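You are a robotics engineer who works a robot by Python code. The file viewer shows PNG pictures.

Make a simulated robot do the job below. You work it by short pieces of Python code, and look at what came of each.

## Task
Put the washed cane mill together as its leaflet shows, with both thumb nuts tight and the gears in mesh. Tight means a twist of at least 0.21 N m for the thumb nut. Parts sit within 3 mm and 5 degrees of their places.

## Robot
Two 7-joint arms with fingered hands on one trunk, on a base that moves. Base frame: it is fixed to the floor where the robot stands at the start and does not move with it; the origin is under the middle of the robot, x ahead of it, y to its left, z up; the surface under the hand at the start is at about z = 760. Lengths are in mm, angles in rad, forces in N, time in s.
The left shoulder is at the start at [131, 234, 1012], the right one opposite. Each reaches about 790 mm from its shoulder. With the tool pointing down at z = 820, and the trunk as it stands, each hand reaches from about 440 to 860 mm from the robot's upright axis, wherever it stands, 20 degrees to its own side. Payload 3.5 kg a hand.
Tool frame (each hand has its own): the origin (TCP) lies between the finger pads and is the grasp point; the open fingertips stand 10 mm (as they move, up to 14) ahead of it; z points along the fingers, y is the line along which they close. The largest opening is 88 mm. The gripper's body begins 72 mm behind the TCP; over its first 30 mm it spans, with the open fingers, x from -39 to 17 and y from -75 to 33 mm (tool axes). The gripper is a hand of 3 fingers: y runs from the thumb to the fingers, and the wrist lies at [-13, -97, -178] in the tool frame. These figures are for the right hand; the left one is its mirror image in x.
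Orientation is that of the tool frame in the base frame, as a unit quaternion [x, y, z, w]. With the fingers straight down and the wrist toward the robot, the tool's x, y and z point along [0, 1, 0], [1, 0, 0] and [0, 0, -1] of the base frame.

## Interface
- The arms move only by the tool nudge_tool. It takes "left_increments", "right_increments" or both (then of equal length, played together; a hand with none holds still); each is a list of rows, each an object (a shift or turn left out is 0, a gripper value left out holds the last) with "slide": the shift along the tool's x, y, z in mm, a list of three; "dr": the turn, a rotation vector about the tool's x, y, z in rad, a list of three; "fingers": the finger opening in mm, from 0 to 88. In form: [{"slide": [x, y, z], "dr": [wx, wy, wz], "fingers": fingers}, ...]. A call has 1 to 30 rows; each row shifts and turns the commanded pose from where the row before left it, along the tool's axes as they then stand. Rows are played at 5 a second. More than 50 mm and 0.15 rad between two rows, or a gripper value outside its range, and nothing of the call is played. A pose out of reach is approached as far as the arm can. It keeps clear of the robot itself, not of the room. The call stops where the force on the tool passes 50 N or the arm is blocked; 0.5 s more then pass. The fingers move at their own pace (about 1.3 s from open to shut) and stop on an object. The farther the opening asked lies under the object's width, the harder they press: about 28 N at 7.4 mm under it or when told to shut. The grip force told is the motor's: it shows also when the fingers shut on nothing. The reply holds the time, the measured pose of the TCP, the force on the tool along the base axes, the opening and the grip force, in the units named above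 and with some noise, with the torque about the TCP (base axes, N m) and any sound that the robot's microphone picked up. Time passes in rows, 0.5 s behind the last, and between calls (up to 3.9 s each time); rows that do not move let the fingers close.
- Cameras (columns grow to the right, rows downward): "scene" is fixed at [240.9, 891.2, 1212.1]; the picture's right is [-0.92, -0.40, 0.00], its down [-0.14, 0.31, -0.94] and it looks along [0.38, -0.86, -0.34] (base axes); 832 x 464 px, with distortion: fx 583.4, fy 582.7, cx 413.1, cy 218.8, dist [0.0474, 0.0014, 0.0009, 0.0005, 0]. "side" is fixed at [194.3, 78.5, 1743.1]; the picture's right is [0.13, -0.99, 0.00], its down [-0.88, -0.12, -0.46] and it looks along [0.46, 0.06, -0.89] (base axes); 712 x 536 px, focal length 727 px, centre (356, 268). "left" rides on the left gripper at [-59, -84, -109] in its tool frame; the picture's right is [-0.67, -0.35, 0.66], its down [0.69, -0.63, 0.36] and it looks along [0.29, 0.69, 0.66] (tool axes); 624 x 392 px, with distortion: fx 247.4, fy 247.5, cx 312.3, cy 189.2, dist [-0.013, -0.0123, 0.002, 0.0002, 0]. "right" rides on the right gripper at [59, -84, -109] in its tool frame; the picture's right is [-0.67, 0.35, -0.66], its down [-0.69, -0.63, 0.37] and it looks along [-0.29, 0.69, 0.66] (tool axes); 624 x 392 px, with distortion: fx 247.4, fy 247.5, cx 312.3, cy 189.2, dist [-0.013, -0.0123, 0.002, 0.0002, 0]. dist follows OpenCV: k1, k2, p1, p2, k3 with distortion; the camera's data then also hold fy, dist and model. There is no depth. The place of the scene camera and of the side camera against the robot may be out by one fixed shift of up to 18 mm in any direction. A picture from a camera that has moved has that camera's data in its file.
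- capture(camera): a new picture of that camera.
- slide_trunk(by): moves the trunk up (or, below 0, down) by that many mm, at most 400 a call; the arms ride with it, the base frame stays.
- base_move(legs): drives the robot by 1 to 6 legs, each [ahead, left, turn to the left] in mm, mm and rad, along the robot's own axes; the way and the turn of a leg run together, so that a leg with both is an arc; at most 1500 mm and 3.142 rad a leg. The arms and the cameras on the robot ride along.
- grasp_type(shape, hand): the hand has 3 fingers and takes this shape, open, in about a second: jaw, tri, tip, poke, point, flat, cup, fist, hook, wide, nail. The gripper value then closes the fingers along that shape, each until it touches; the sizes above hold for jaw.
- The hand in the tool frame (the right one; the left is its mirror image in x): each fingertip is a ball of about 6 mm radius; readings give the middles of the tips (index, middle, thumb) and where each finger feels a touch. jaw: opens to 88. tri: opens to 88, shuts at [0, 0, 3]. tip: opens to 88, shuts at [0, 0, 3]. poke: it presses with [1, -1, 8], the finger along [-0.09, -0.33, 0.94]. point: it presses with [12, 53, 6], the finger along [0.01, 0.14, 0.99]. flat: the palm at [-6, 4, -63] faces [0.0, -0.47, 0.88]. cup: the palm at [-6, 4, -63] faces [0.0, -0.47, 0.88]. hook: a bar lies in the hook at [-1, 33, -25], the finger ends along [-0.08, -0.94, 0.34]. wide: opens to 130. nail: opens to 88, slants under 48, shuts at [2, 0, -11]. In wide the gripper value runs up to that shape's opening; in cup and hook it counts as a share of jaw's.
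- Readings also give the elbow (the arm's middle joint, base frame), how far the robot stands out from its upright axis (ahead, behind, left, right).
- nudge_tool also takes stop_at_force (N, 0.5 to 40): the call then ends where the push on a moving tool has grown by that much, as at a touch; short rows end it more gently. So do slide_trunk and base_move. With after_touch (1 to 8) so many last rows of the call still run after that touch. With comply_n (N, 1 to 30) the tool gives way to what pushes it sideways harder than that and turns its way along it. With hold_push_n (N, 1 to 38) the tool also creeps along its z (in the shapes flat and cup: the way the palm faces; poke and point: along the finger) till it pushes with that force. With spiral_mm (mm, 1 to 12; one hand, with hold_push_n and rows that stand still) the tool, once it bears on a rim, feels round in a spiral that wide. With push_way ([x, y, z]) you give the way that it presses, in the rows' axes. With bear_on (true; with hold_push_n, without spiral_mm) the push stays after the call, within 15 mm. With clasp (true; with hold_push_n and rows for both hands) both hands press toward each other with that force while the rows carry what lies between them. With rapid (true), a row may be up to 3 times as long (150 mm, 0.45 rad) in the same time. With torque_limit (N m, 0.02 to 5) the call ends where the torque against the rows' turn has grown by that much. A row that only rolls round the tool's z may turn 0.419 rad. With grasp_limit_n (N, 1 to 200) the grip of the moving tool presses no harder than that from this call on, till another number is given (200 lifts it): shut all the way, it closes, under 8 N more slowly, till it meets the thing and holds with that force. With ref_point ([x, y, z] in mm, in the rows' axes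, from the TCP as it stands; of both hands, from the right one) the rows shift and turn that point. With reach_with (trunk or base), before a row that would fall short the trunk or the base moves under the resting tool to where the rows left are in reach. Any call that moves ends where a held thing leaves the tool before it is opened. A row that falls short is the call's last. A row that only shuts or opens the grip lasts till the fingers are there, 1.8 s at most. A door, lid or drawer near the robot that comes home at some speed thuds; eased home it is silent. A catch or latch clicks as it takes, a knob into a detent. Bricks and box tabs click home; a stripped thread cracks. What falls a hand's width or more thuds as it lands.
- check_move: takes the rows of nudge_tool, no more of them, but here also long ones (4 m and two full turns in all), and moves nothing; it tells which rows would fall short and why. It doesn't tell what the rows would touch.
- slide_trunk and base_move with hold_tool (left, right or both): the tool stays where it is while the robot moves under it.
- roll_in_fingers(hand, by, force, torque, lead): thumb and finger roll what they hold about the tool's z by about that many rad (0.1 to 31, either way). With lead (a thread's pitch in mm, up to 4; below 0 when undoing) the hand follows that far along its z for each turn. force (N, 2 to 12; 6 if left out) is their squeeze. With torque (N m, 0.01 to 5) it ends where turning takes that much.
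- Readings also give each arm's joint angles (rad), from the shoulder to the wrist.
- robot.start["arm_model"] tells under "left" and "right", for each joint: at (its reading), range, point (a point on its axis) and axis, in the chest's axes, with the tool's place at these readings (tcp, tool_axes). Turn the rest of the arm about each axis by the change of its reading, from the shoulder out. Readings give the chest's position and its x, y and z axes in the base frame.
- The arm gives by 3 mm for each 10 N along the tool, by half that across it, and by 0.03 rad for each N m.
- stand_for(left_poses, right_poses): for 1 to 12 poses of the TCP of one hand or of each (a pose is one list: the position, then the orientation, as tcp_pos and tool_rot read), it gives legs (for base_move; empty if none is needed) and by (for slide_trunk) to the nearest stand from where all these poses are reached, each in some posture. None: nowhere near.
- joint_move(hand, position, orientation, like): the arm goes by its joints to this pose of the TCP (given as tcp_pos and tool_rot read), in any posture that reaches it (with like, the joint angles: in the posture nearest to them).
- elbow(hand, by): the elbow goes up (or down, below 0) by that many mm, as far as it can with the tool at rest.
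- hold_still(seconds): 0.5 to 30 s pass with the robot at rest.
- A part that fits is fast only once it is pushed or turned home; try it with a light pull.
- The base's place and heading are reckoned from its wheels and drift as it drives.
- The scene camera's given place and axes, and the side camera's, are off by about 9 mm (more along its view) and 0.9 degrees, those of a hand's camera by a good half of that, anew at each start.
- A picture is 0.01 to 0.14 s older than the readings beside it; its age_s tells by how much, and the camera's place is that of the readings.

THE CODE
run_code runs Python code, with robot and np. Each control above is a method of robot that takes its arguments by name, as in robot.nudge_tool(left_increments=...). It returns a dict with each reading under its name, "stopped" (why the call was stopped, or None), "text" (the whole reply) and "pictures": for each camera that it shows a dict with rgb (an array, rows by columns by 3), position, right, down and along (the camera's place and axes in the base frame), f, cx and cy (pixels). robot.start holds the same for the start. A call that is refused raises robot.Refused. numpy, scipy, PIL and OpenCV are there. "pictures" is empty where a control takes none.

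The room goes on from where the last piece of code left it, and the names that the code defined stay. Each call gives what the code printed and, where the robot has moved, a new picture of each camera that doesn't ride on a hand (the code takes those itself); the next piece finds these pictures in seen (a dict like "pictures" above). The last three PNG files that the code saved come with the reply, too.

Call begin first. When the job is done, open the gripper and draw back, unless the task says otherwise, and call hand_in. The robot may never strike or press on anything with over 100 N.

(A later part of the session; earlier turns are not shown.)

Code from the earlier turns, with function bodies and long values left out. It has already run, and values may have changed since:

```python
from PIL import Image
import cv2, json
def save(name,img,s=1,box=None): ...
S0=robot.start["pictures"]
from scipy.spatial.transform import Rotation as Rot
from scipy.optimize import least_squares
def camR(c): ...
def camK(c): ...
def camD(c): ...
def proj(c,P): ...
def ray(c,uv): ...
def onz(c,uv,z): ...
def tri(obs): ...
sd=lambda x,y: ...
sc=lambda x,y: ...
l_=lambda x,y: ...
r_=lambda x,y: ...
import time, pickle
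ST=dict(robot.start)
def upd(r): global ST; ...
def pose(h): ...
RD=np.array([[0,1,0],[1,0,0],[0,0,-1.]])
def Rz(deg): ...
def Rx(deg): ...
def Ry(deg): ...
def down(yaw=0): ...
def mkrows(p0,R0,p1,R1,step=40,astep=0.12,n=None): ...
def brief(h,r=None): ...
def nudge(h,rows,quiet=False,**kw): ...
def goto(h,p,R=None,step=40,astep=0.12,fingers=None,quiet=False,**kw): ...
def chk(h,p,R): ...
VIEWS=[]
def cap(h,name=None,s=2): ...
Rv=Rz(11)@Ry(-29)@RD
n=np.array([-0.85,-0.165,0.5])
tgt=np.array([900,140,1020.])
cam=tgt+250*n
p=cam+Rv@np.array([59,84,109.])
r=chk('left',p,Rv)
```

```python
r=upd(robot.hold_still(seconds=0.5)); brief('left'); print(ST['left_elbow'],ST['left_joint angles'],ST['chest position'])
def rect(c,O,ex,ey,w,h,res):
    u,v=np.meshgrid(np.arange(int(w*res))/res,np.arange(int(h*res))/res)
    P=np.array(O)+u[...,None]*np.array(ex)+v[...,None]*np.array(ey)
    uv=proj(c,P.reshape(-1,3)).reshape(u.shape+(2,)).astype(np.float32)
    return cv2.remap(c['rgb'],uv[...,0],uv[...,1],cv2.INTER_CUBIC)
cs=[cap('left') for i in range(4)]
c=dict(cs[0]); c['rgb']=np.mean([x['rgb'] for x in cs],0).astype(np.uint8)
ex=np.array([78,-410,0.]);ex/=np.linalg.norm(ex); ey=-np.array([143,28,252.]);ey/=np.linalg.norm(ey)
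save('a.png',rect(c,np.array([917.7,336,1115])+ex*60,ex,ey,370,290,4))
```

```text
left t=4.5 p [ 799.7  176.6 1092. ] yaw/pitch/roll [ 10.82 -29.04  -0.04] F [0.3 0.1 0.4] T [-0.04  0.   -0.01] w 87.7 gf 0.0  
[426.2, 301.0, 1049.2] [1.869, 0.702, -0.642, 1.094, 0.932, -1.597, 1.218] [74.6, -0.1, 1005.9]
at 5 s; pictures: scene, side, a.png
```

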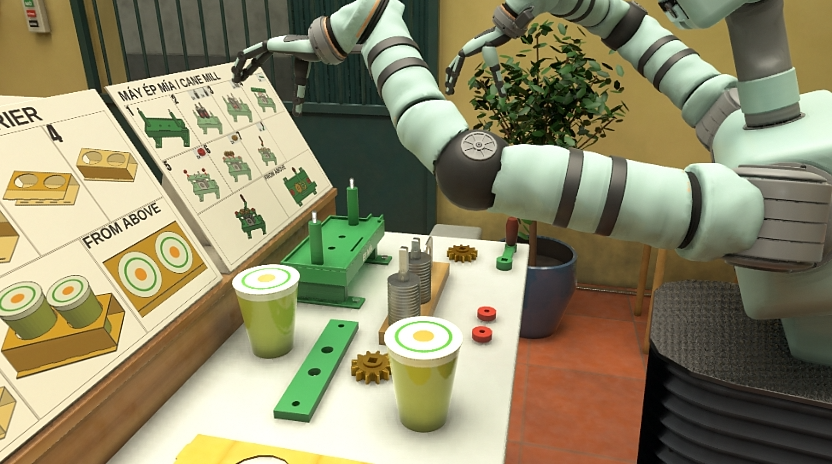

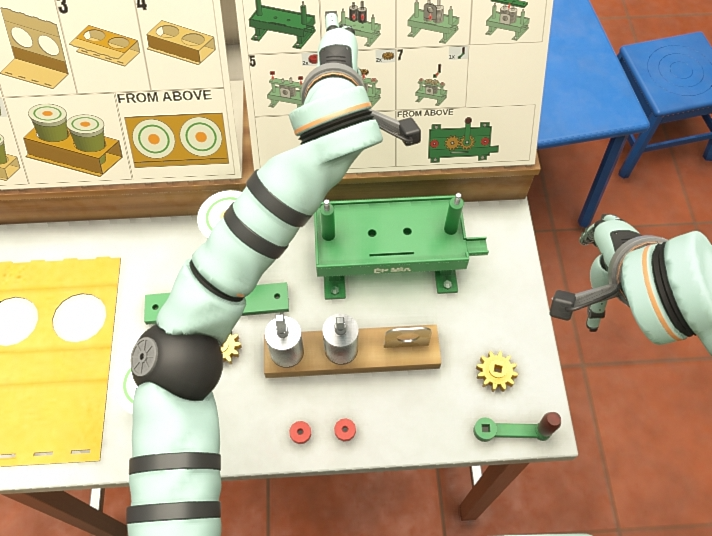

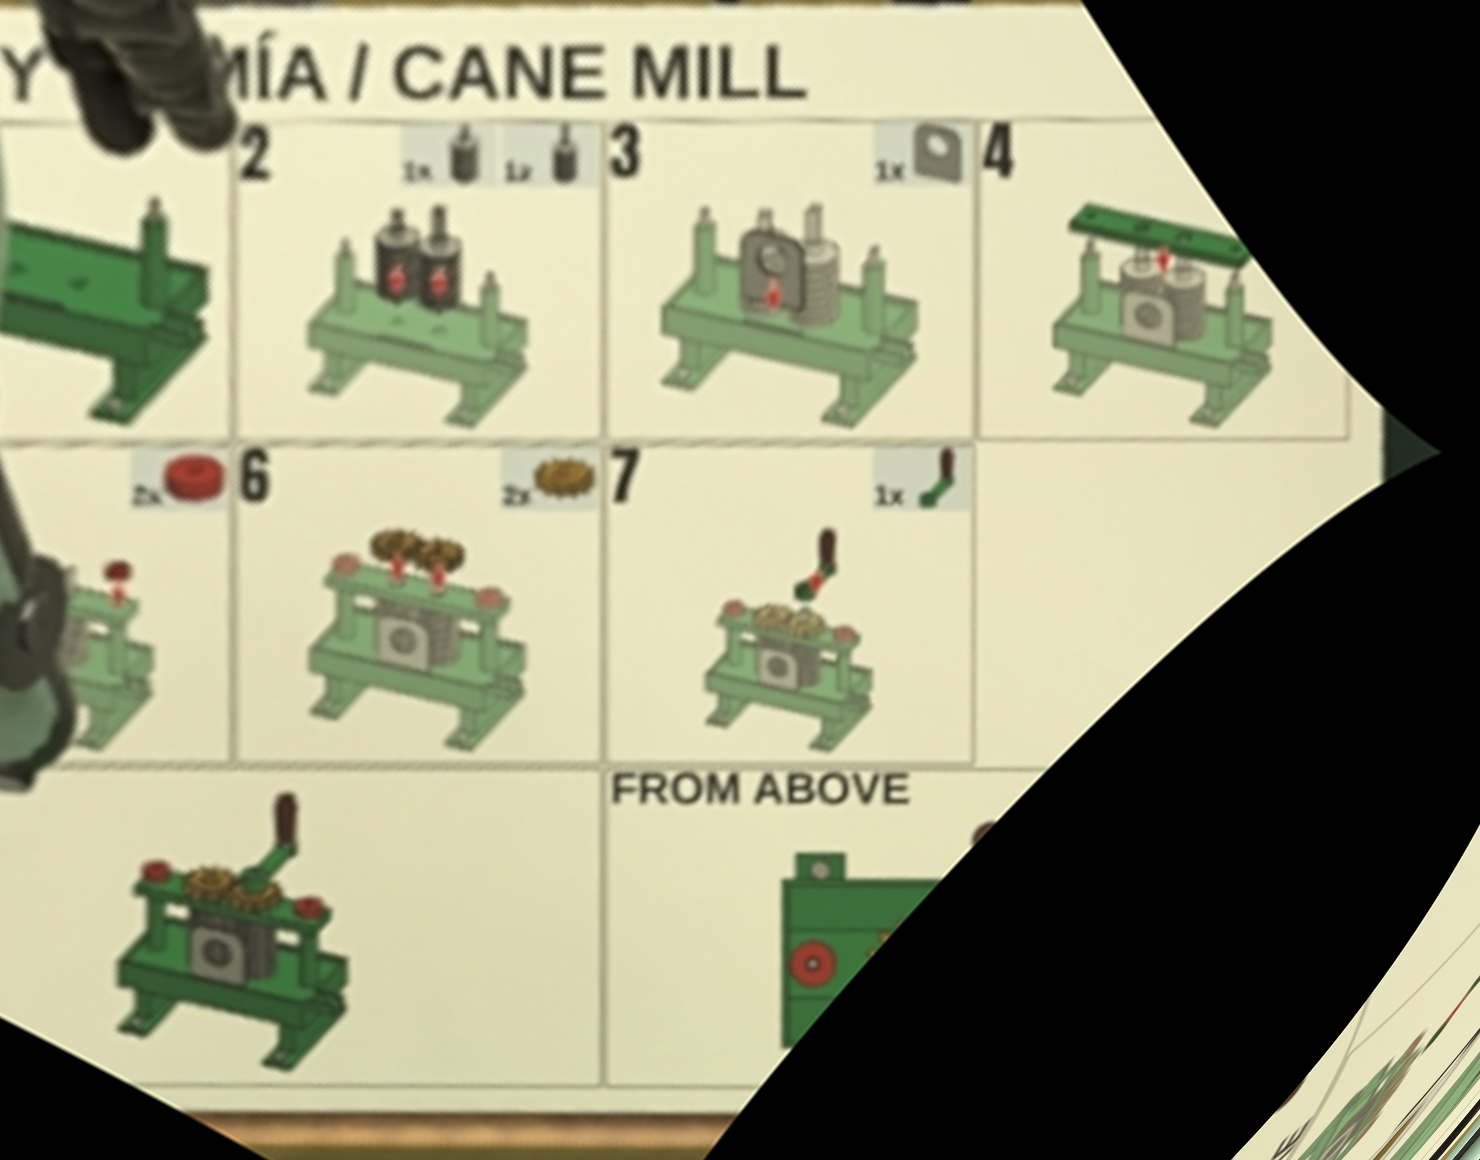

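```python
goto('left',[660,200,1040],down(11)); print(ST['left_elbow'],ST['left_joint angles'])
def P7(p,R): return [float(x) for x in p]+[float(x) for x in Rot.from_matrix(R).as_quat()]
LP=[([545,227,850],11),([559,153,850],11),([580,70,830],11),([610,342,778],13),([440,191,778],11),([450,132,778],11),([545,322,778],11),([735,75,1000],11),([746,14,930],11),([710,191,930],11)]
for p,y in LP+[([561,-70,778],11),([476,-59,778],11),([476,-59,778],-30),([735,75,960],-30),([735,75,960],-70),([735,75,960],50)]:
    print(p,y,robot.check_move(left_increments=mkrows(*pose('left'),np.array(p,float),down(y),60,.2))['text'].split('\n')[0][:330])
print(robot.stand_for(left_poses=[P7(p,down(y)) for p,y in LP]))
```

```text
left t=6.0 p [ 662.9  199.9 1042.6] yaw/pitch/roll [10.87 -0.47 -0.21] F [ 0.7 -0.8  0. ] T [0.   0.02 0.01] w 87.7 gf 0.0  
[407.6, 354.6, 1039.1] [1.749, 0.867, -0.531, 1.456, 1.806, -2.435, 1.751]
[545, 227, 850] 11 every row is in reach
[559, 153, 850] 11 every row is in reach
[580, 70, 830] 11 every row is in reach
[610, 342, 778] 13 every row is in reach
[440, 191, 778] 11 left hand would fall short: row 6 (row 6: joint 4, 6 at its end (1 is at the shoulder); short by 20.0 mm and 0.0 rad; another posture of the arm reaches the last pose; with reach_with the robot looks for a place from which the rows are in reach)
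[450, 132, 778] 11 every row is in reach
[545, 322, 778] 11 every row is in reach
[735, 75, 1000] 11 every row is in reach
[746, 14, 930] 11 every row is in reach
[710, 191, 930] 11 every row is in reach
[561, -70, 778] 11 every row is in reach
[476, -59, 778] 11 every row is in reach
[476, -59, 778] -30 every row is in reach
[735, 75, 960] -30 every row is in reach
[735, 75, 960] -70 left hand would fall short: row 8 (row 8: the arm is stretched; short by 4.0 mm and 0.035 rad; the last pose is in reach with the trunk moved by -50.0 mm; with reach_with the robot looks for a place from which the rows are in reach)
[735, 75, 960] 50 every row is in reach
{'stopped': None, 'text': 'legs: [[0.0, 0.0, -0.524]]\nby: 100.0', 'legs': [[0.0, 0.0, -0.524]], 'by': 100.0, 'pictures': {}}
at 6 s; pictures: scene, side
```

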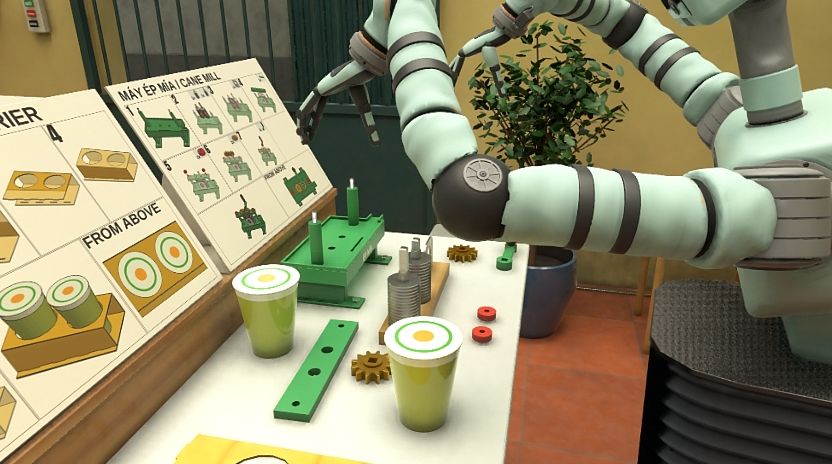

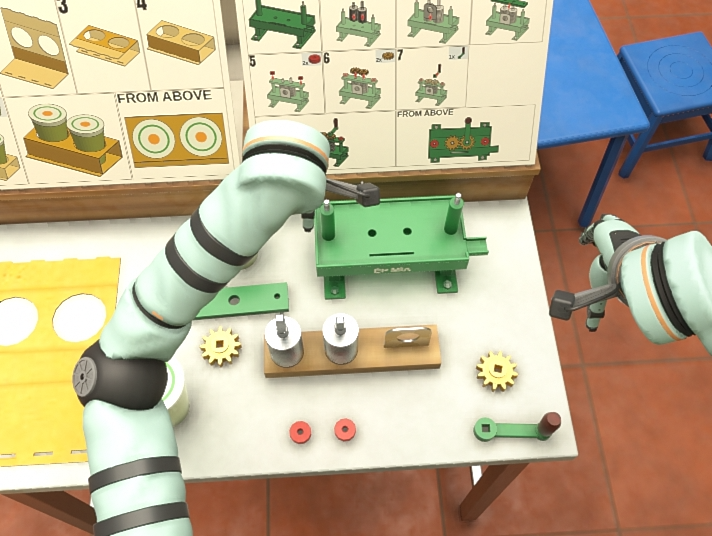

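```python
r=upd(robot.elbow(hand='left',by=150)); print(r['text'])
def fine(h,p,R,n=2,tol=0.4,atol=0.004,**kw):
    for i in range(n):
        p0,R0=pose(h)
        if np.linalg.norm(p0-p)<tol and np.linalg.norm(Rot.from_matrix(R0.T@R).as_rotvec())<atol: break
        r=nudge(h,mkrows(p0,R0,np.array(p,float),R)+[{}],quiet=True,**kw)
        if r['stopped']: break
    brief(h)
fine('left',np.array([660,200,1040.]),down(11))
c=cap('left','l.png')
```

```text
time_s: 7.7
left_tcp_pos: [663.3, 200.2, 1042.1]
left_tool_rot: [0.636, 0.772, -0.001, 0.002]
left_ft_force: [-0.3, -0.3, -0.1]
left_torque: [-0.02, -0.01, -0.01]
left_grip_width: 87.7
left_finger_force: 0.0
left_shape: jaw
left_fingertips: [[-5.0, 49.3, 1.4], [9.1, 49.4, 2.9], [-0.3, -50.3, 1.1]]
left_joint angles: [2.456, 1.136, -1.772, 1.468, 2.03, -1.511, 1.468]
left_elbow: [336.8, 375.9, 1189.8]
right_tcp_pos: [567.6, -118.2, 1068.0]
right_tool_rot: [0.707, 0.707, -0.002, -0.001]
right_ft_force: [0.6, 0.1, -0.7]
right_torque: [0.01, 0.04, 0.01]
right_grip_width: 87.4
right_finger_force: 0.1
right_shape: jaw
right_fingertips: [[5.6, 49.1, 2.2], [-9.0, 50.4, 2.7], [-0.2, -50.4, 1.3]]
right_joint angles: [2.344, 1.143, -1.344, 1.768, -2.187, 1.848, -2.571]
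right_elbow: [345.6, -378.7, 1176.3]
trunk travel left (down, up): [-100.0, 355.0]
robot x, y, heading: [-1.4, -1.0, 0.001]
stands out: [725.0, 241.0, 452.0, 442.0]
chest position: [72.3, -0.3, 1010.2]
chest axes: [[0.9447, 0.0, -0.328], [-0.0001, 1.0, -0.0001], [0.328, 0.0002, 0.9447]]
left t=9.1 p [ 661.5  200.  1039.8] yaw/pitch/roll [11.03  0.22  0.27] F [0.5 0.3 0.2] T [-0.03  0.02  0.01] w 87.7 gf 0.1
at 9 s; pictures: scene, side, l.png
```

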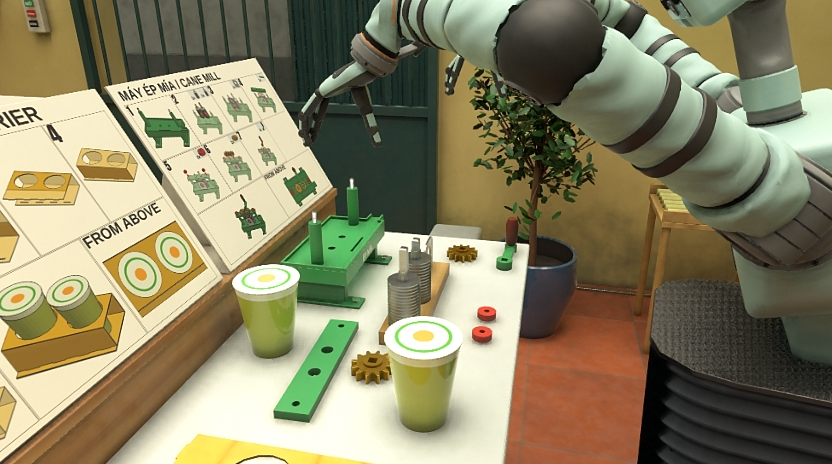

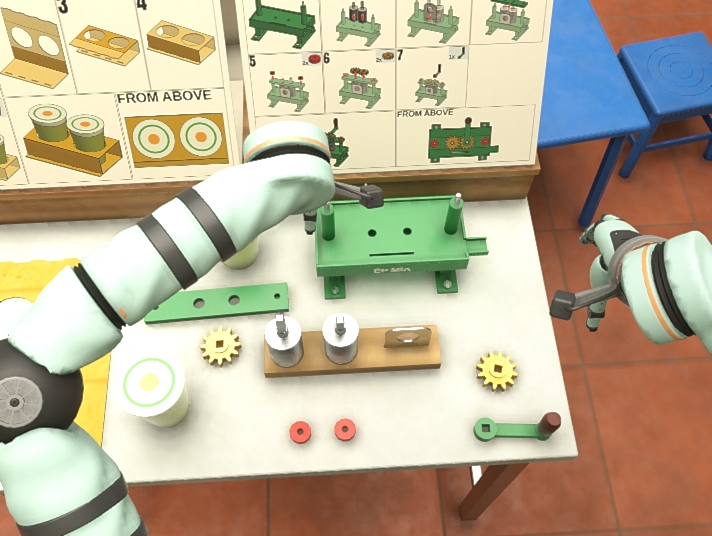

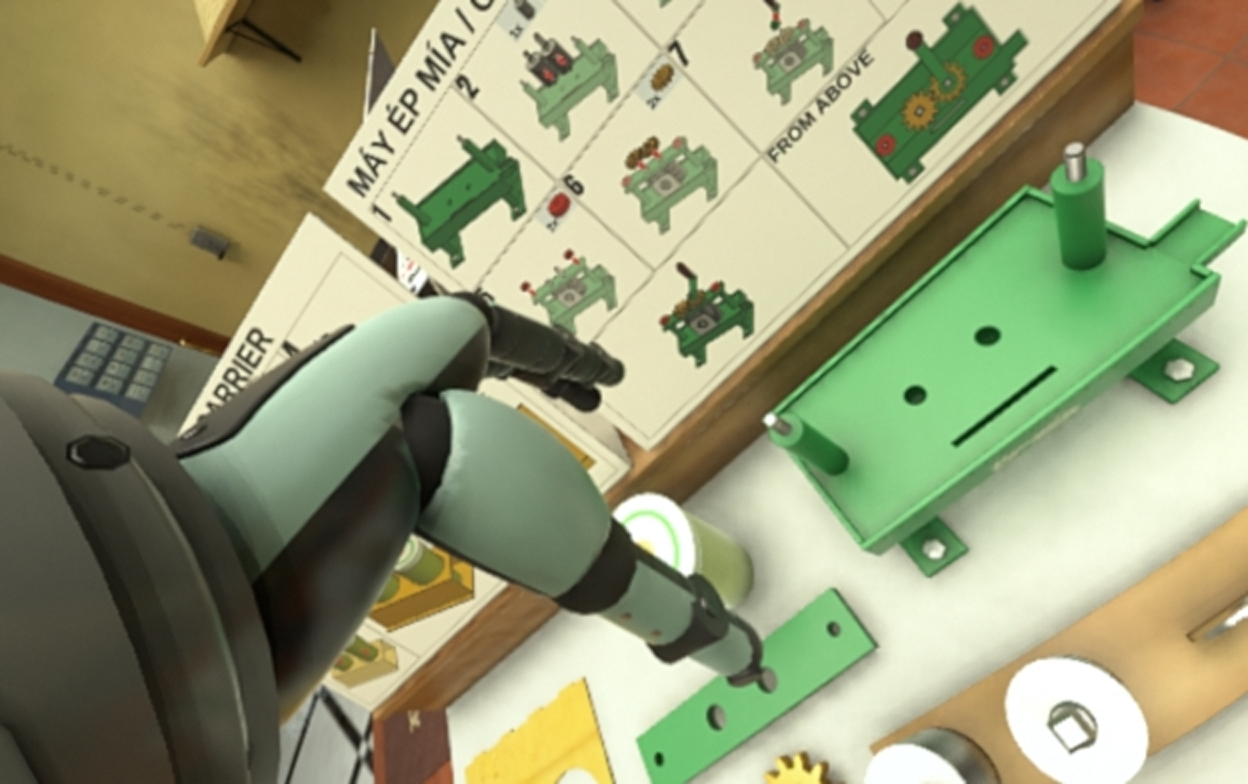

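```python
def tilt(yaw,pitch=0,roll=0): return Rz(yaw)@Ry(pitch)@Rx(roll)@RD
def inreach(h,p,R):
    t=robot.check_move(**{h+'_increments':mkrows(*pose(h),np.array(p,float),R,60,.2)})['text']
    if 'every row' not in t: print('NOT',p,t.split('\n')[0][:260])
    return 'every row' in t
def capm(h,n=2):
    cs=[robot.capture(camera=h)['pictures'][h] for i in range(n)]
    c=dict(cs[-1]); c['rgb']=np.round(np.mean([x['rgb'] for x in cs],0)).astype(np.uint8)
    c['cam']=h;c['id']=len(VIEWS)
    if h in('left','right'): c['tool']=pose(h); c['tips']=np.array(ST[h+'_fingertips'])
    VIEWS.append(c); return c
def settle(t=0.5): upd(robot.hold_still(seconds=t))
CAL=[VIEWS[-1]]
for p,e in [([680,150,990],(11,0,0)),([660,110,1000],(-25,0,0)),([640,220,1000],(-25,0,0)),([660,170,1000],(45,0,0)),([640,150,1000],(11,-25,0)),([640,180,1010],(11,15,0)),([640,180,1000],(11,0,-22)),([640,140,1000],(11,0,22)),([560,240,1000],(11,0,0)),([540,150,1000],(11,0,0))]:
    R=tilt(*e)
    if inreach('left',p,R):
        r=goto('left',p,R,quiet=True); settle(); brief('left'); print('   elbow',ST['left_elbow'])
        if r['stopped']: break
        CAL.append(capm('left'))
def sheet(ims,name,cols=3):
    h=max(i.shape[0] for i in ims);w=max(i.shape[1] for i in ims);rows=-(-len(ims)//cols)
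    S=np.zeros((rows*h,cols*w,3),np.uint8)
    for k,i in enumerate(ims): S[k//cols*h:k//cols*h+i.shape[0],k%cols*w:k%cols*w+i.shape[1]]=i
    Image.fromarray(S).save(name)
sheet([c['rgb'] for c in CAL],'a.png')
```

```text
left t=10.5 p [678.9 149.5 988.9] yaw/pitch/roll [11.03 -0.27  0.22] F [ 0.3 -0.2  0.3] T [ 0.    0.   -0.02] w 87.7 gf 0.1  
   elbow [369.1, 344.2, 1174.7]
left t=12.5 p [ 658.4  110.7 1000.3] yaw/pitch/roll [-24.91   0.05  -0.51] F [ 0.7  0.1 -0.1] T [ 0.01 -0.02  0.  ] w 87.7 gf 0.1  
   elbow [367.4, 364.9, 1149.1]
left t=14.1 p [ 641.5  216.7 1000.2] yaw/pitch/roll [-25.07   0.19   0.12] F [ 0.4 -1.   0.4] T [ 0.   -0.02  0.02] w 87.7 gf 0.0  
   elbow [324.8, 434.4, 1138.3]
left t=17.2 p [ 660.7  173.1 1001.9] yaw/pitch/roll [44.97 -0.3  -0.12] F [ 0.6 -0.2  0.3] T [-0.02  0.   -0.05] w 87.7 gf 0.1  
   elbow [359.8, 302.2, 1201.9]
left t=19.4 p [638.3 148.3 998.6] yaw/pitch/roll [ 11.1  -24.97   0.2 ] F [0.1 1.1 0.4] T [-0.01  0.02 -0.01] w 87.7 gf 0.0  
   elbow [336.6, 371.2, 1191.3]
left t=21.6 p [ 640.6  179.7 1010.6] yaw/pitch/roll [10.51 14.8  -0.35] F [ 0.2 -0.2  0.2] T [-0.03  0.    0.03] w 87.7 gf 0.0  
   elbow [353.7, 354.8, 1183.4]
left t=23.4 p [ 640.   181.  1000.5] yaw/pitch/roll [ 11.39   0.06 -21.94] F [-0.2  0.4 -0.6] T [-0.01  0.   -0.01] w 87.7 gf 0.2  
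   elbow [309.4, 429.9, 1161.5]
left t=25.8 p [639.6 139.6 999.9] yaw/pitch/roll [11.02  0.07 22.21] F [-0.2 -0.1  0. ] T [-0.01  0.    0.02] w 87.7 gf 0.1  
   elbow [364.3, 281.1, 1207.7]
left t=27.6 p [560.4 241.2 998.4] yaw/pitch/roll [10.55  0.01 -0.16] F [-0.6  0.1  0.4] T [0.   0.   0.01] w 87.7 gf 0.2  
   elbow [267.7, 450.0, 1179.6]
left t=29.2 p [ 540.5  149.2 1001.9] yaw/pitch/roll [11.2  0.   0. ] F [ 0.  -0.3 -0.3] T [ 0.02 -0.01  0.01] w 87.7 gf 0.2  
   elbow [296.1, 391.2, 1213.5]
at 29 s; pictures: scene, side, a.png
```

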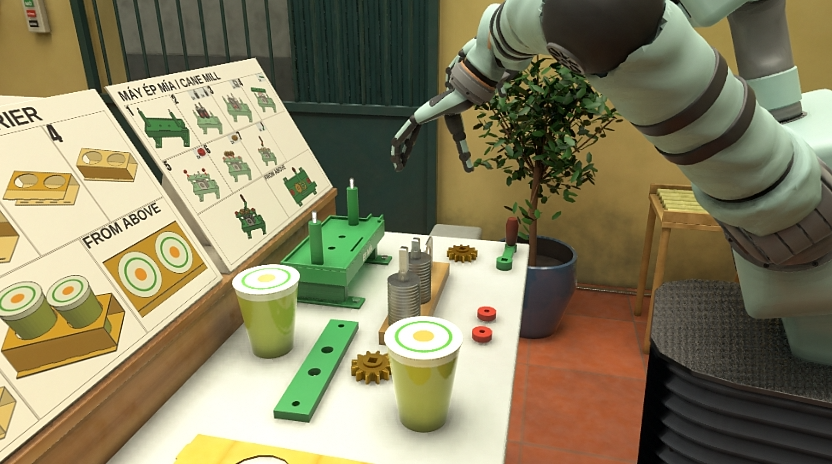

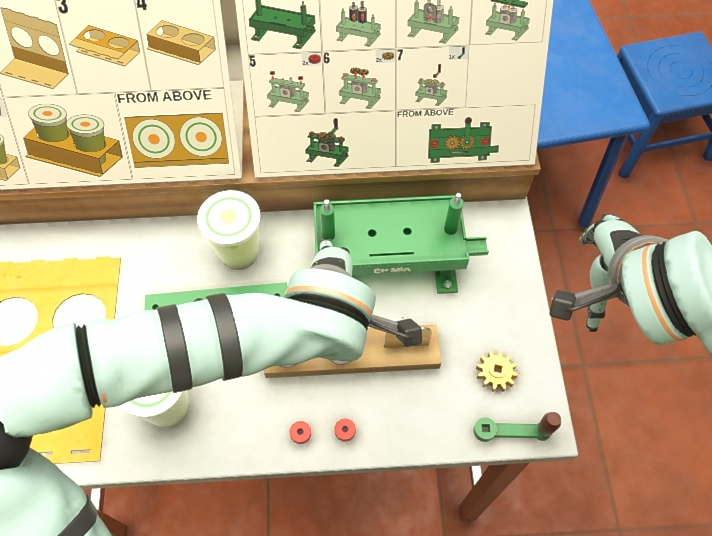

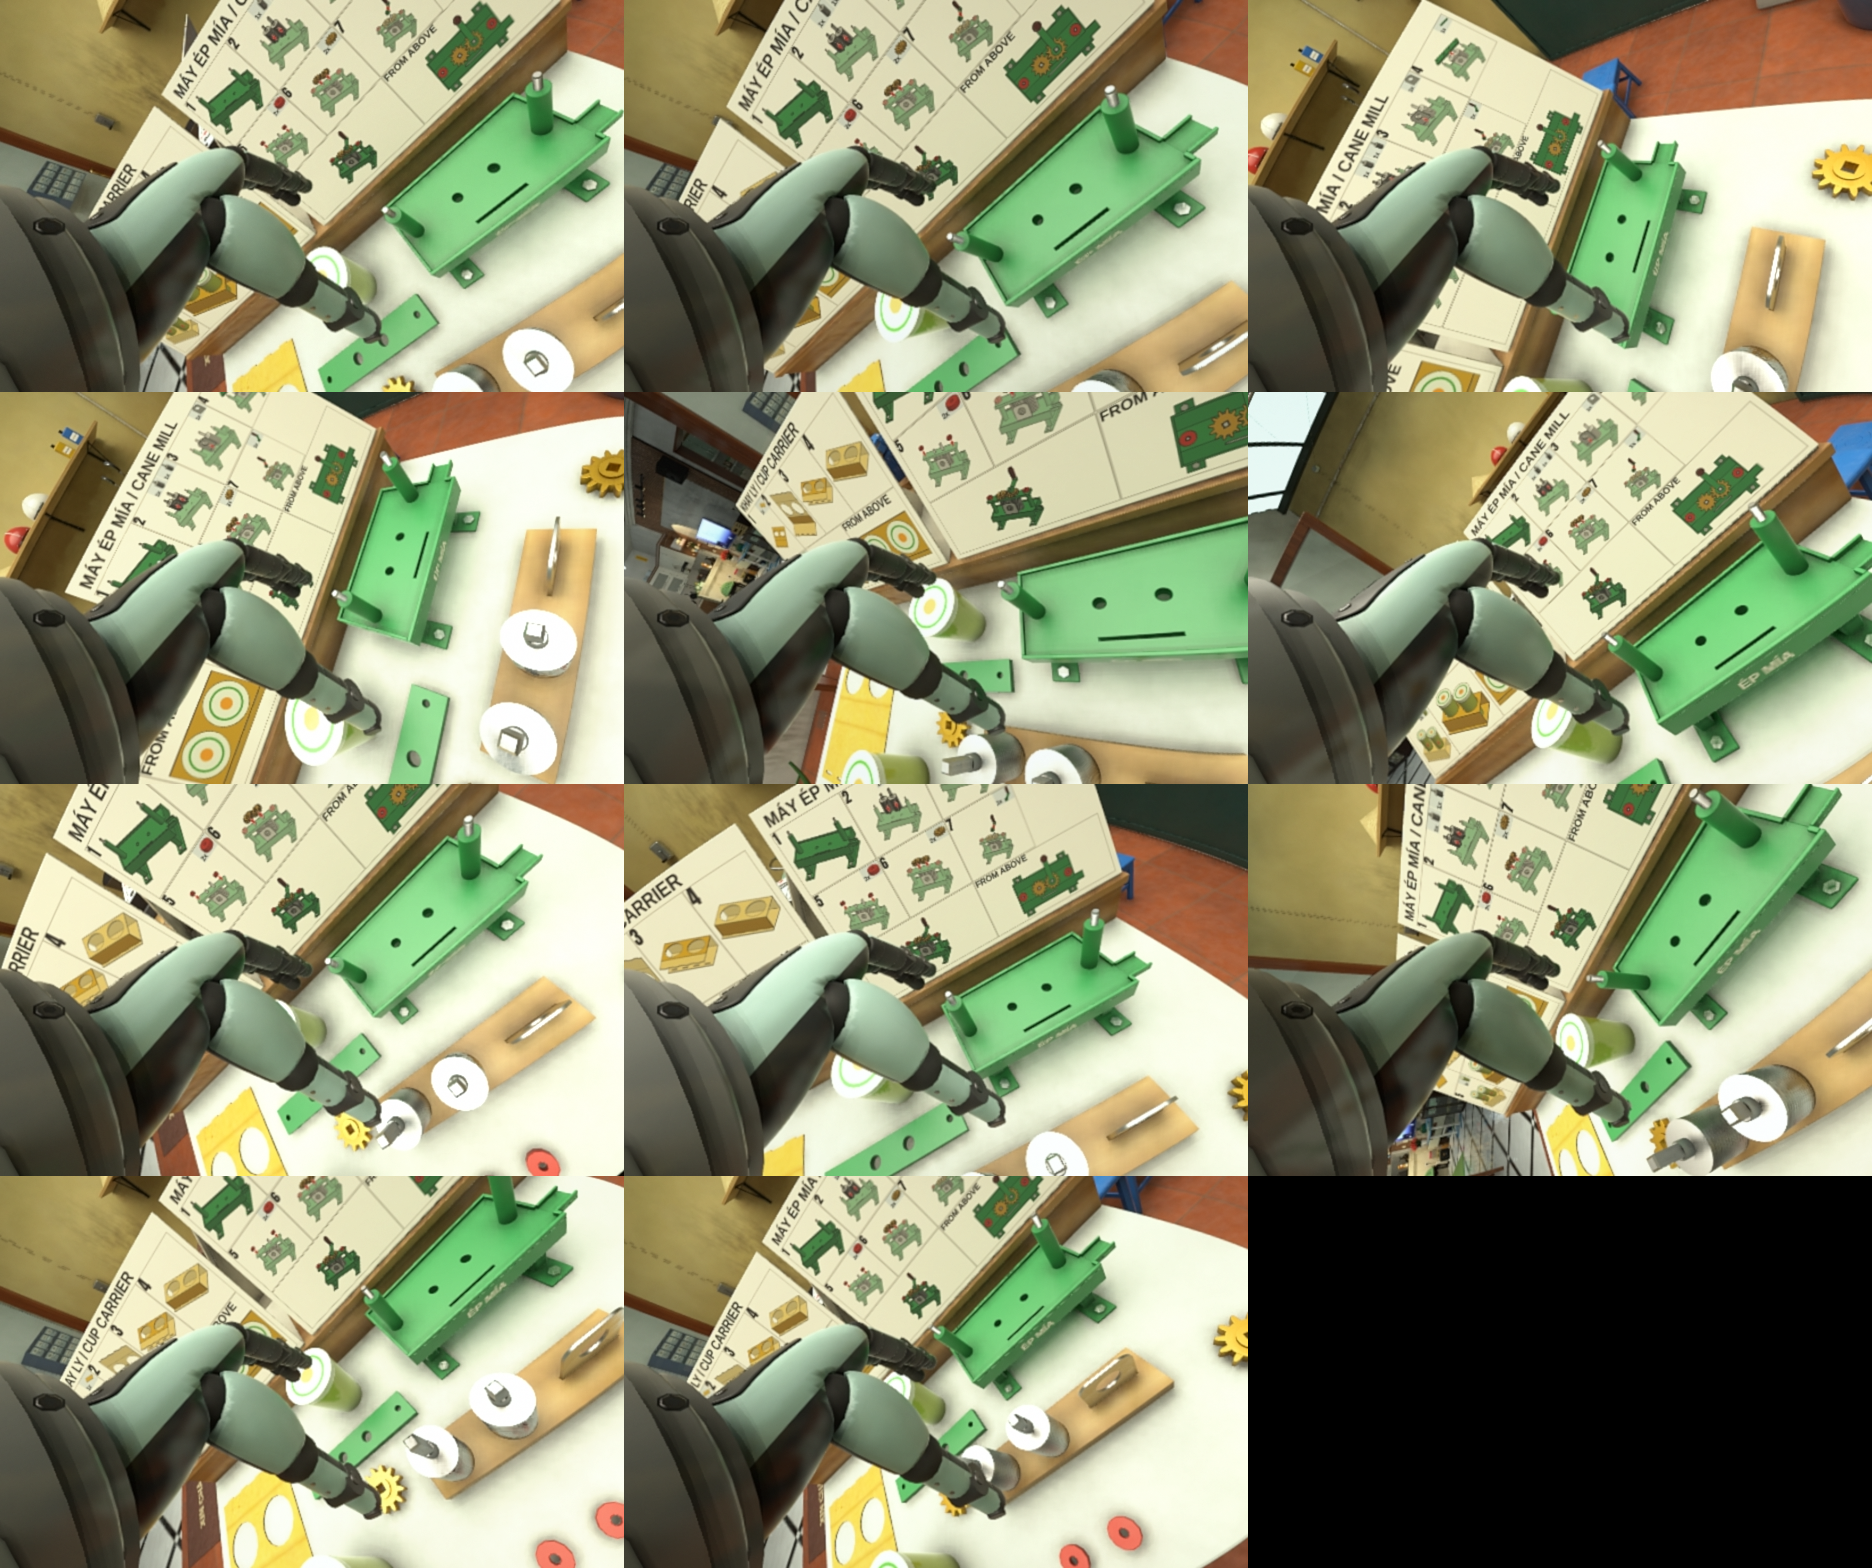

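```python
def orth(M):
    U,_,V=np.linalg.svd(M);return U@V
Ms=[];ts=[]
for c in CAL:
    p,R=c['tool']; Ms.append(R.T@camR(c).T); ts.append(R.T@(c['position']-p))
M0={'left':orth(np.mean(Ms,0))}; t0={'left':np.mean(ts,0)}
print(M0['left'].T.round(4).tolist(),t0, np.std(ts,0), [np.round(np.degrees(Rot.from_matrix(orth(M0['left'].T@m)).magnitude()),3) for m in Ms])
# hand mask
stack=np.array([c['rgb'] for c in CAL],float)
hm=np.zeros((392,624),np.uint8)
cv2.fillPoly(hm,[np.array([(0,180),(85,205),(165,152),(245,138),(320,180),(305,215),(290,225),(320,260),(392,310),(388,350),(355,345),(205,285),(145,360),(145,392),(0,392)])],255)
sift=cv2.SIFT_create(contrastThreshold=0.02,enable_precise_upscale=True)
def feats(c,mask):
    g=cv2.cvtColor(c['rgb'],cv2.COLOR_RGB2GRAY)
    k,d=sift.detectAndCompute(g,255-mask)
    kk=[i for i in range(len(k)) if k[i].size<12]
    return np.array([k[i].pt for i in kk]),d[kk]
def tracks(cams,masks,tol=6):
    F=[feats(c,m) for c,m in zip(cams,masks)]; par={}
    def find(a):
        while par.setdefault(a,a)!=a:a=par[a]
        return a
    bf=cv2.BFMatcher()
    for i in range(len(cams)):
        for j in range(i+1,len(cams)):
            for m,n in bf.knnMatch(F[i][1],F[j][1],k=2):
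                if m.distance<0.7*n.distance:
                    a,b=F[i][0][m.queryIdx],F[j][0][m.trainIdx]
                    P,e=tri([(cams[i],a),(cams[j],b)])
                    if max(np.linalg.norm(proj(cams[i],P)-a),np.linalg.norm(proj(cams[j],P)-b))<tol:
                        par[find((i,tuple(np.round(a,2))))]=find((j,tuple(np.round(b,2))))
    G={}
    for a in list(par): G.setdefault(find(a),[]).append(a)
    T=[]
    for g in G.values():
        if len(g)>=3 and len({x[0] for x in g})==len(g):
            P,e=tri([(cams[i],uv) for i,uv in g])
            if 400<P[0]<1050 and 750<P[2]<1150 and max(e)<10: T.append((P,g))
    return T
T=tracks(CAL,[hm]*len(CAL)); print(len(T),sum(len(g) for _,g in T))
```

```text
[[-0.6693, -0.3485, 0.6563], [0.6859, -0.6294, 0.3653], [0.2857, 0.6946, 0.6602]] {'left': array([ -57.84,  -84.25, -108.75])} [0.72 0.61 0.75] [np.float64(0.081), np.float64(0.043), np.float64(0.201), np.float64(0.157), np.float64(0.081), np.float64(0.131), np.float64(0.078), np.float64(0.101), np.float64(0.124), np.float64(0.127), np.float64(0.011)]
485 2166
at 29 s; pictures: none, as the robot has not moved
```

```python
from scipy.sparse import lil_matrix
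def corr(c,x):
    d=dict(c); Rc=orth(camR(c)); 
    Rn=Rot.from_rotvec(x[3:6]).as_matrix().T@Rc
    d['position']=c['position']+Rc.T@x[:3]; d['right'],d['down'],d['along']=Rn; return d
def fromtool(c,h='left'):
    d=dict(c);p,R=c['tool'];d['position']=p+R@t0[h]; d['right'],d['down'],d['along']=(R@M0[h]).T; return d
def BA(cams,T,sp=None,sr=None,verbose=True,grp=None):
    n=len(cams);m=len(T)
    if grp is None: grp=[0]*n
    ng=max(grp)+1
    ci=np.array([i for _,g in T for i,_ in g]);pi=np.array([k for k,(_,g) in enumerate(T) for _ in g]);uv=np.array([u for _,g in T for _,u in g])
    nv=n*6 if sp else 0; o=6*ng
    sc_=np.array([1,1,1,.003,.003,.003])
    def cm(x,i):
        c=corr(cams[i],x[6*grp[i]:6*grp[i]+6]*sc_)
        return corr(c,x[o+6*i:o+6+6*i]*sc_) if sp else c
    def f(x):
        P=x[o+nv:].reshape(-1,3);res=np.zeros_like(uv)
        for i in range(n):
            s=ci==i
            if s.any(): res[s]=proj(cm(x,i),P[pi[s]])-uv[s]
        out=[res.ravel()/0.3]
        if sp: out.append(((x[o:o+nv].reshape(-1,6)*sc_)/np.array([sp]*3+[sr]*3)).ravel())
        return np.concatenate(out)
    S=lil_matrix((2*len(uv)+nv,o+nv+3*m),dtype=int)
    for k in range(len(uv)):
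        S[2*k:2*k+2,6*grp[ci[k]]:6*grp[ci[k]]+6]=1;S[2*k:2*k+2,o+nv+3*pi[k]:o+nv+3*pi[k]+3]=1
        if sp:S[2*k:2*k+2,o+6*ci[k]:o+6+6*ci[k]]=1
    for k in range(nv):S[2*len(uv)+k,o+k]=1
    x0=np.concatenate([np.zeros(o+nv)]+[P for P,_ in T])
    s=least_squares(f,x0,jac_sparsity=S,loss='soft_l1',x_scale='jac',max_nfev=60,tr_options={'atol':1e-10,'btol':1e-10})
    e=np.linalg.norm(f(s.x)[:2*len(uv)].reshape(-1,2),axis=1)*0.3
    X=s.x[:o].reshape(-1,6)*sc_
    if verbose: print('mount',X[:,:3],np.degrees(X[:,3:]),'median px %.3f'%np.median(e),'cost %.0f'%s.cost)
    return X,[cm(s.x,i) for i in range(n)],s.x[o+nv:].reshape(-1,3),e
t=time.time()
X1,C1,P1,e1=BA(CAL,T)
X2,C2,P2,e2=BA([fromtool(c) for c in CAL],T)
X3,C3,P3,e3=BA(CAL,T,sp=0.7,sr=0.002)
for a,b,c in zip(C1,C2,C3): print(c['position']-a['position'],c['position']-b['position'])
print(time.time()-t)
```

```text
mount [[-3.39 -2.04 -1.95]] [[-0.07  0.15  0.23]] median px 0.411 cost 3729
mount [[-2.12 -2.29 -2.81]] [[ 0.12 -0.13  0.25]] median px 0.411 cost 3396
mount [[-3.3  -1.79 -2.6 ]] [[0.04 0.06 0.24]] median px 0.179 cost 1767
[-0.15 -0.62  0.02] [-0.41 -0.11 -0.71]
[ 0.04 -1.93  0.25] [0.39 0.78 0.09]
[-0.63  0.41 -0.35] [0.07 0.83 0.47]
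[-0.4   0.64  0.64] [0.51 1.87 1.2 ]
[-0.42  0.22  1.06] [-0.01  1.04  0.  ]
[-0.89 -0.47  0.19] [-0.22  1.87  1.69]
[ 0.08  0.79 -0.27] [ 0.8   1.48 -0.14]
[-1.56 -0.56  0.44] [ 0.25  1.79 -0.05]
[-0.59  0.02  0.59] [-0.23  1.27  0.01]
[-0.63 -0.63  0.19] [0.15 0.96 1.32]
[-0.78  0.19  0.2 ] [-0.05  1.7   1.02]
9.910953283309937
at 29 s; pictures: none, as the robot has not moved
```

```python
from scipy.ndimage import map_coordinates, gaussian_filter1d
XM={'left':X3[0]}
for c in C3: c['mask']=hm
def samp(img,uv):
    uv=uv.reshape(-1,2)
    return np.stack([map_coordinates(img[...,k].astype(float),[uv[:,1],uv[:,0]],order=1,mode='nearest') for k in range(3)],1)
def visible(c,uv):
    H,W=c['rgb'].shape[:2]; ok=(uv[:,0]>3)&(uv[:,0]<W-4)&(uv[:,1]>3)&(uv[:,1]<H-4)
    if 'mask' in c:
        ii=np.clip(np.round(uv).astype(int),0,[W-1,H-1]); ok&=c['mask'][ii[:,1],ii[:,0]]==0
    return ok
def edgesearch(c,uv,nrm,rng=3,fn=None,minstr=8):
    s=np.arange(-rng-1,rng+1.01,0.25)
    Q=uv[:,None,:]+s[None,:,None]*nrm[:,None,:]
    I=samp(c['rgb'],Q).reshape(len(uv),len(s),3)
    I=(I/255.)**GAM*255
    if fn is None:
        g=np.linalg.norm(gaussian_filter1d(I,2.5,axis=1,order=1),axis=2)*4
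    else: g=gaussian_filter1d(fn(I),2.5,axis=1,order=1)*4
    g=g[:,3:-3];s=s[3:-3]
    k=g.argmax(1);ok=(k>0)&(k<len(s)-1);k=np.clip(k,1,len(s)-2);a=np.arange(len(uv))
    y0,y1,y2=g[a,k-1],g[a,k],g[a,k+1];off=s[k]+0.25*0.5*(y0-y2)/(y0-2*y1+y2-1e-9)
    return uv+off[:,None]*nrm,ok&(y1>minstr)&visible(c,uv)
GAM=1.0
def fitcurve(cams,model,x0,free=None,rngs=(4,2.5,1.5),fn=None,sel=None,verbose=True,minstr=8):
    # model(x,cam)-> points P (n,3), outward dirs N (n,3), tangents Tn (n,3)
    x=np.array(x0,float); free=list(range(len(x))) if free is None else free
    for rng in rngs:
        obs=[]
        for c in cams:
            P,N,Tn=model(x,c);uv=proj(c,P);t=proj(c,P+Tn*0.1)-uv;nr=np.c_[t[:,1],-t[:,0]];nr/=np.linalg.norm(nr,axis=1)[:,None]
            nr*=np.sign(np.sum((proj(c,P+N*0.1)-uv)*nr,1))[:,None]
            q,ok=edgesearch(c,uv,nr,rng,fn,minstr)
            if sel is not None: ok&=sel(c,P,N)
            obs.append((c,q,nr,ok))
        def f(v):
            xx=x.copy();xx[free]=v
            return np.concatenate([np.sum((proj(c,model(xx,c)[0])-q)*nr,1)[ok] for c,q,nr,ok in obs])
        s=least_squares(f,x[free],loss='cauchy',f_scale=0.4);x[free]=s.x
    if verbose: print(x,'n',len(s.fun),'med px %.2f'%np.median(abs(s.fun)))
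    return x
AN=np.linspace(0,2*np.pi,36,endpoint=False);UN=np.c_[np.cos(AN),np.sin(AN),0*AN];TN=np.c_[-np.sin(AN),np.cos(AN),0*AN]
def circ(x,c=None): return x[:3]+x[3]*UN,UN,TN
def patches(cams,P,size=60,res=5,curves=(),name=None,cols=4,yaw=0):
    ims=[];P=np.array(P,float);ex=Rz(yaw)@np.array([0,-1,0.]);ey=Rz(yaw)@np.array([-1,0,0.])
    for c in cams:
        O=P-ex*size/2-ey*size/2; im=rect(c,O,ex,ey,size,size,res).copy()
        for cu in curves:
            Q=onz(c,proj(c,cu),P[2])
            for q in np.atleast_2d(Q): cv2.circle(im,(int(round((q-O)@ex*res)),int(round((q-O)@ey*res))),1,(255,0,255),-1)
        cv2.putText(im,str(c.get('id','')),(3,14),0,0.5,(0,0,255),1);ims.append(im)
    if name: sheet(ims,name,cols)
    return ims
patches(C3,[729,100,830],110,4,name='a.png')
```

```text
at 29 s; pictures: a.png
```

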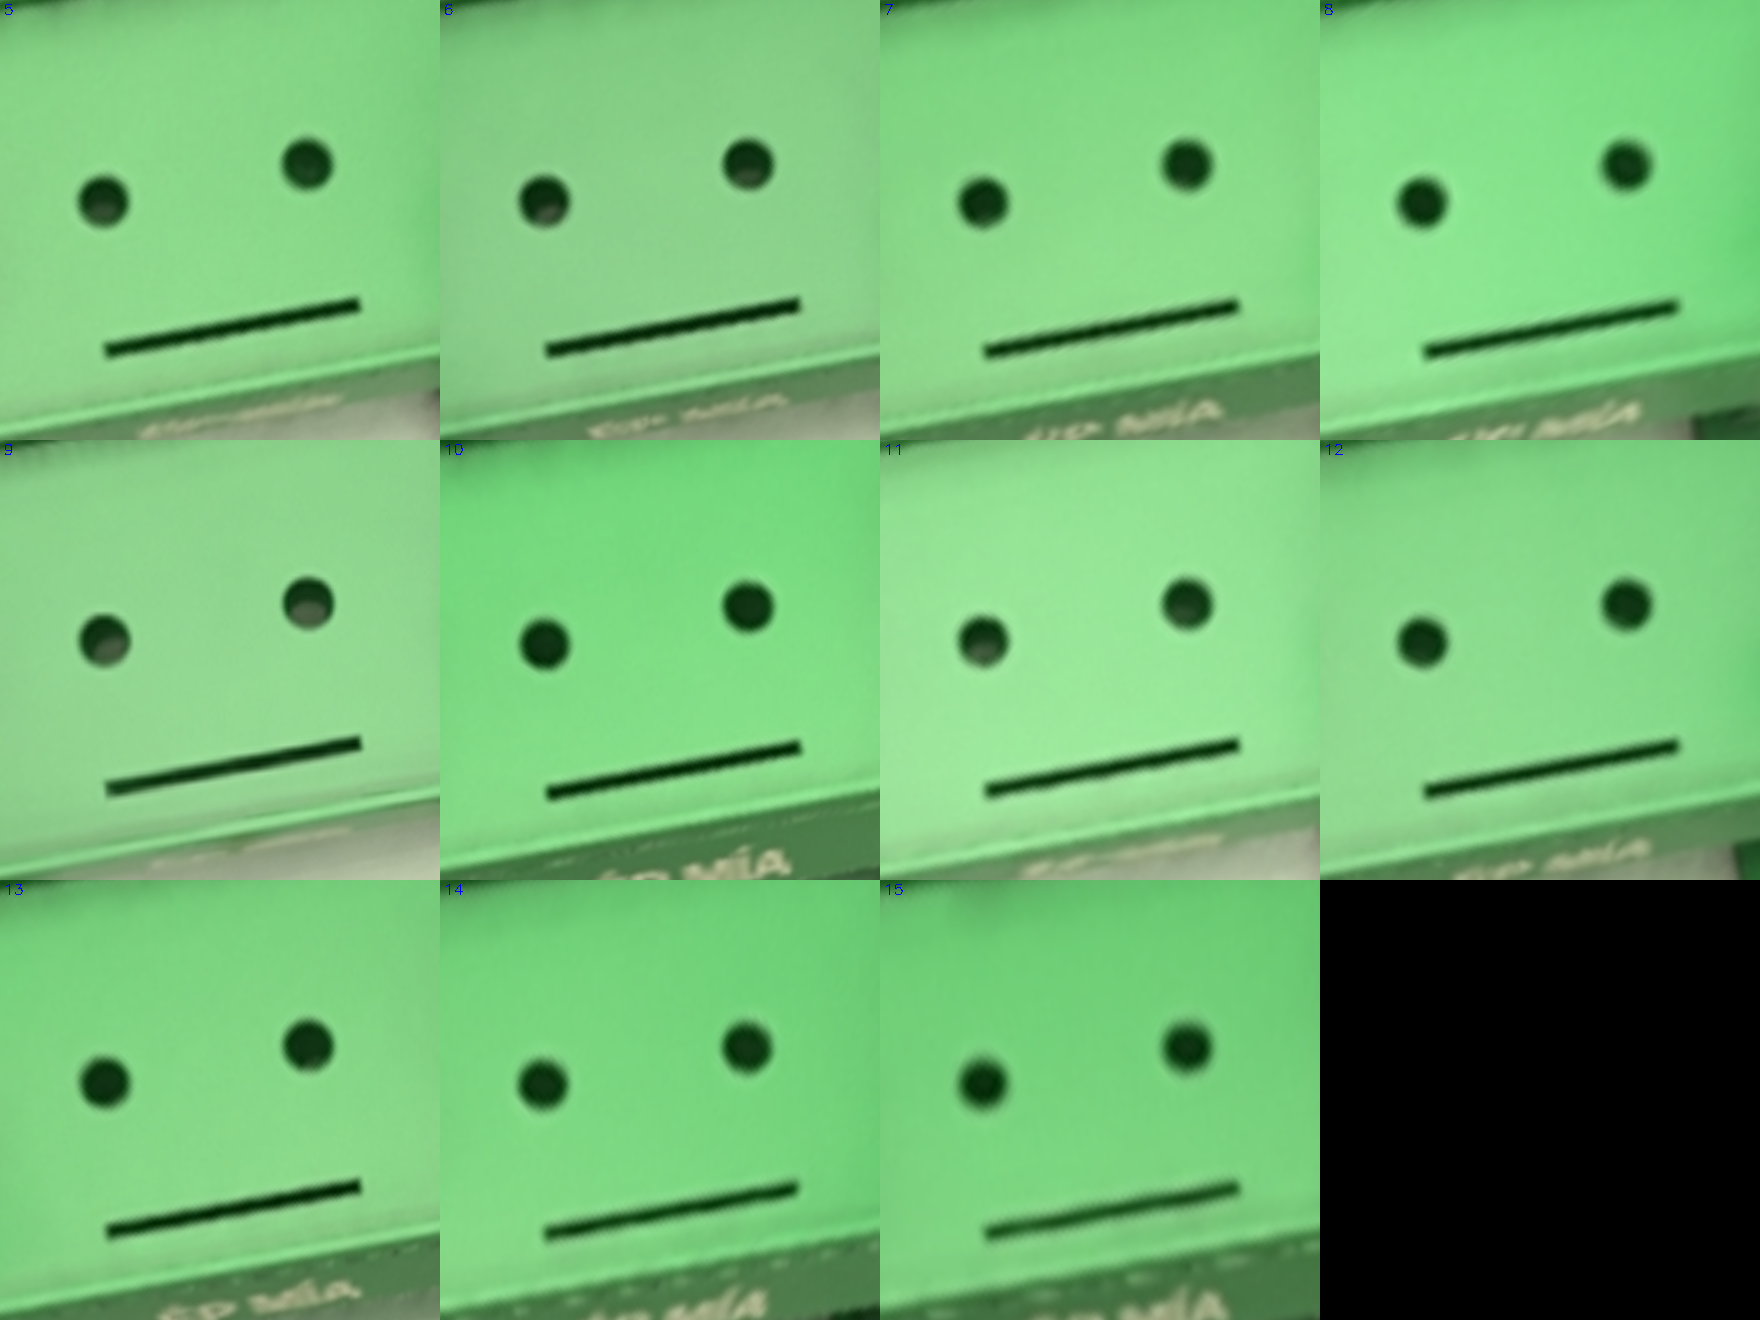

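```python
lum=lambda I:I.mean(-1)
hL=fitcurve(C3,circ,[733.5,129,830,6.3],fn=lum); hR=fitcurve(C3,circ,[743,78,830,6.3],fn=lum)
d=hL[:3]-hR[:3]; print(np.linalg.norm(d),np.degrees(np.arctan2(-d[0],d[1])))
YAW=np.degrees(np.arctan2(-d[0],d[1])); MC=(hL[:3]+hR[:3])/2
U=Rz(YAW)@np.array([1,0,0.]);V=Rz(YAW)@np.array([0,1,0.]);Z=np.array([0,0,1.])
def W(u,v,z): return np.array([MC[0],MC[1],0])+u*U+v*V+z*Z
patches(C3,W(0,92,900),50,6,name='a.png',cols=6,yaw=YAW)
patches(C3,W(0,-92,900),50,6,name='b.png',cols=6,yaw=YAW)
patches([C3[i] for i in (0,3,6,7,9,10)],[560,155,855],240,2.5,name='c.png',cols=3,yaw=YAW)
```

```text
[734.17 129.27 828.68   6.16] n 396 med px 0.08
[743.51  78.08 828.78   6.22] n 396 med px 0.10
52.0323425506354 10.345617896283706
at 29 s; pictures: a.png, b.png, c.png
```

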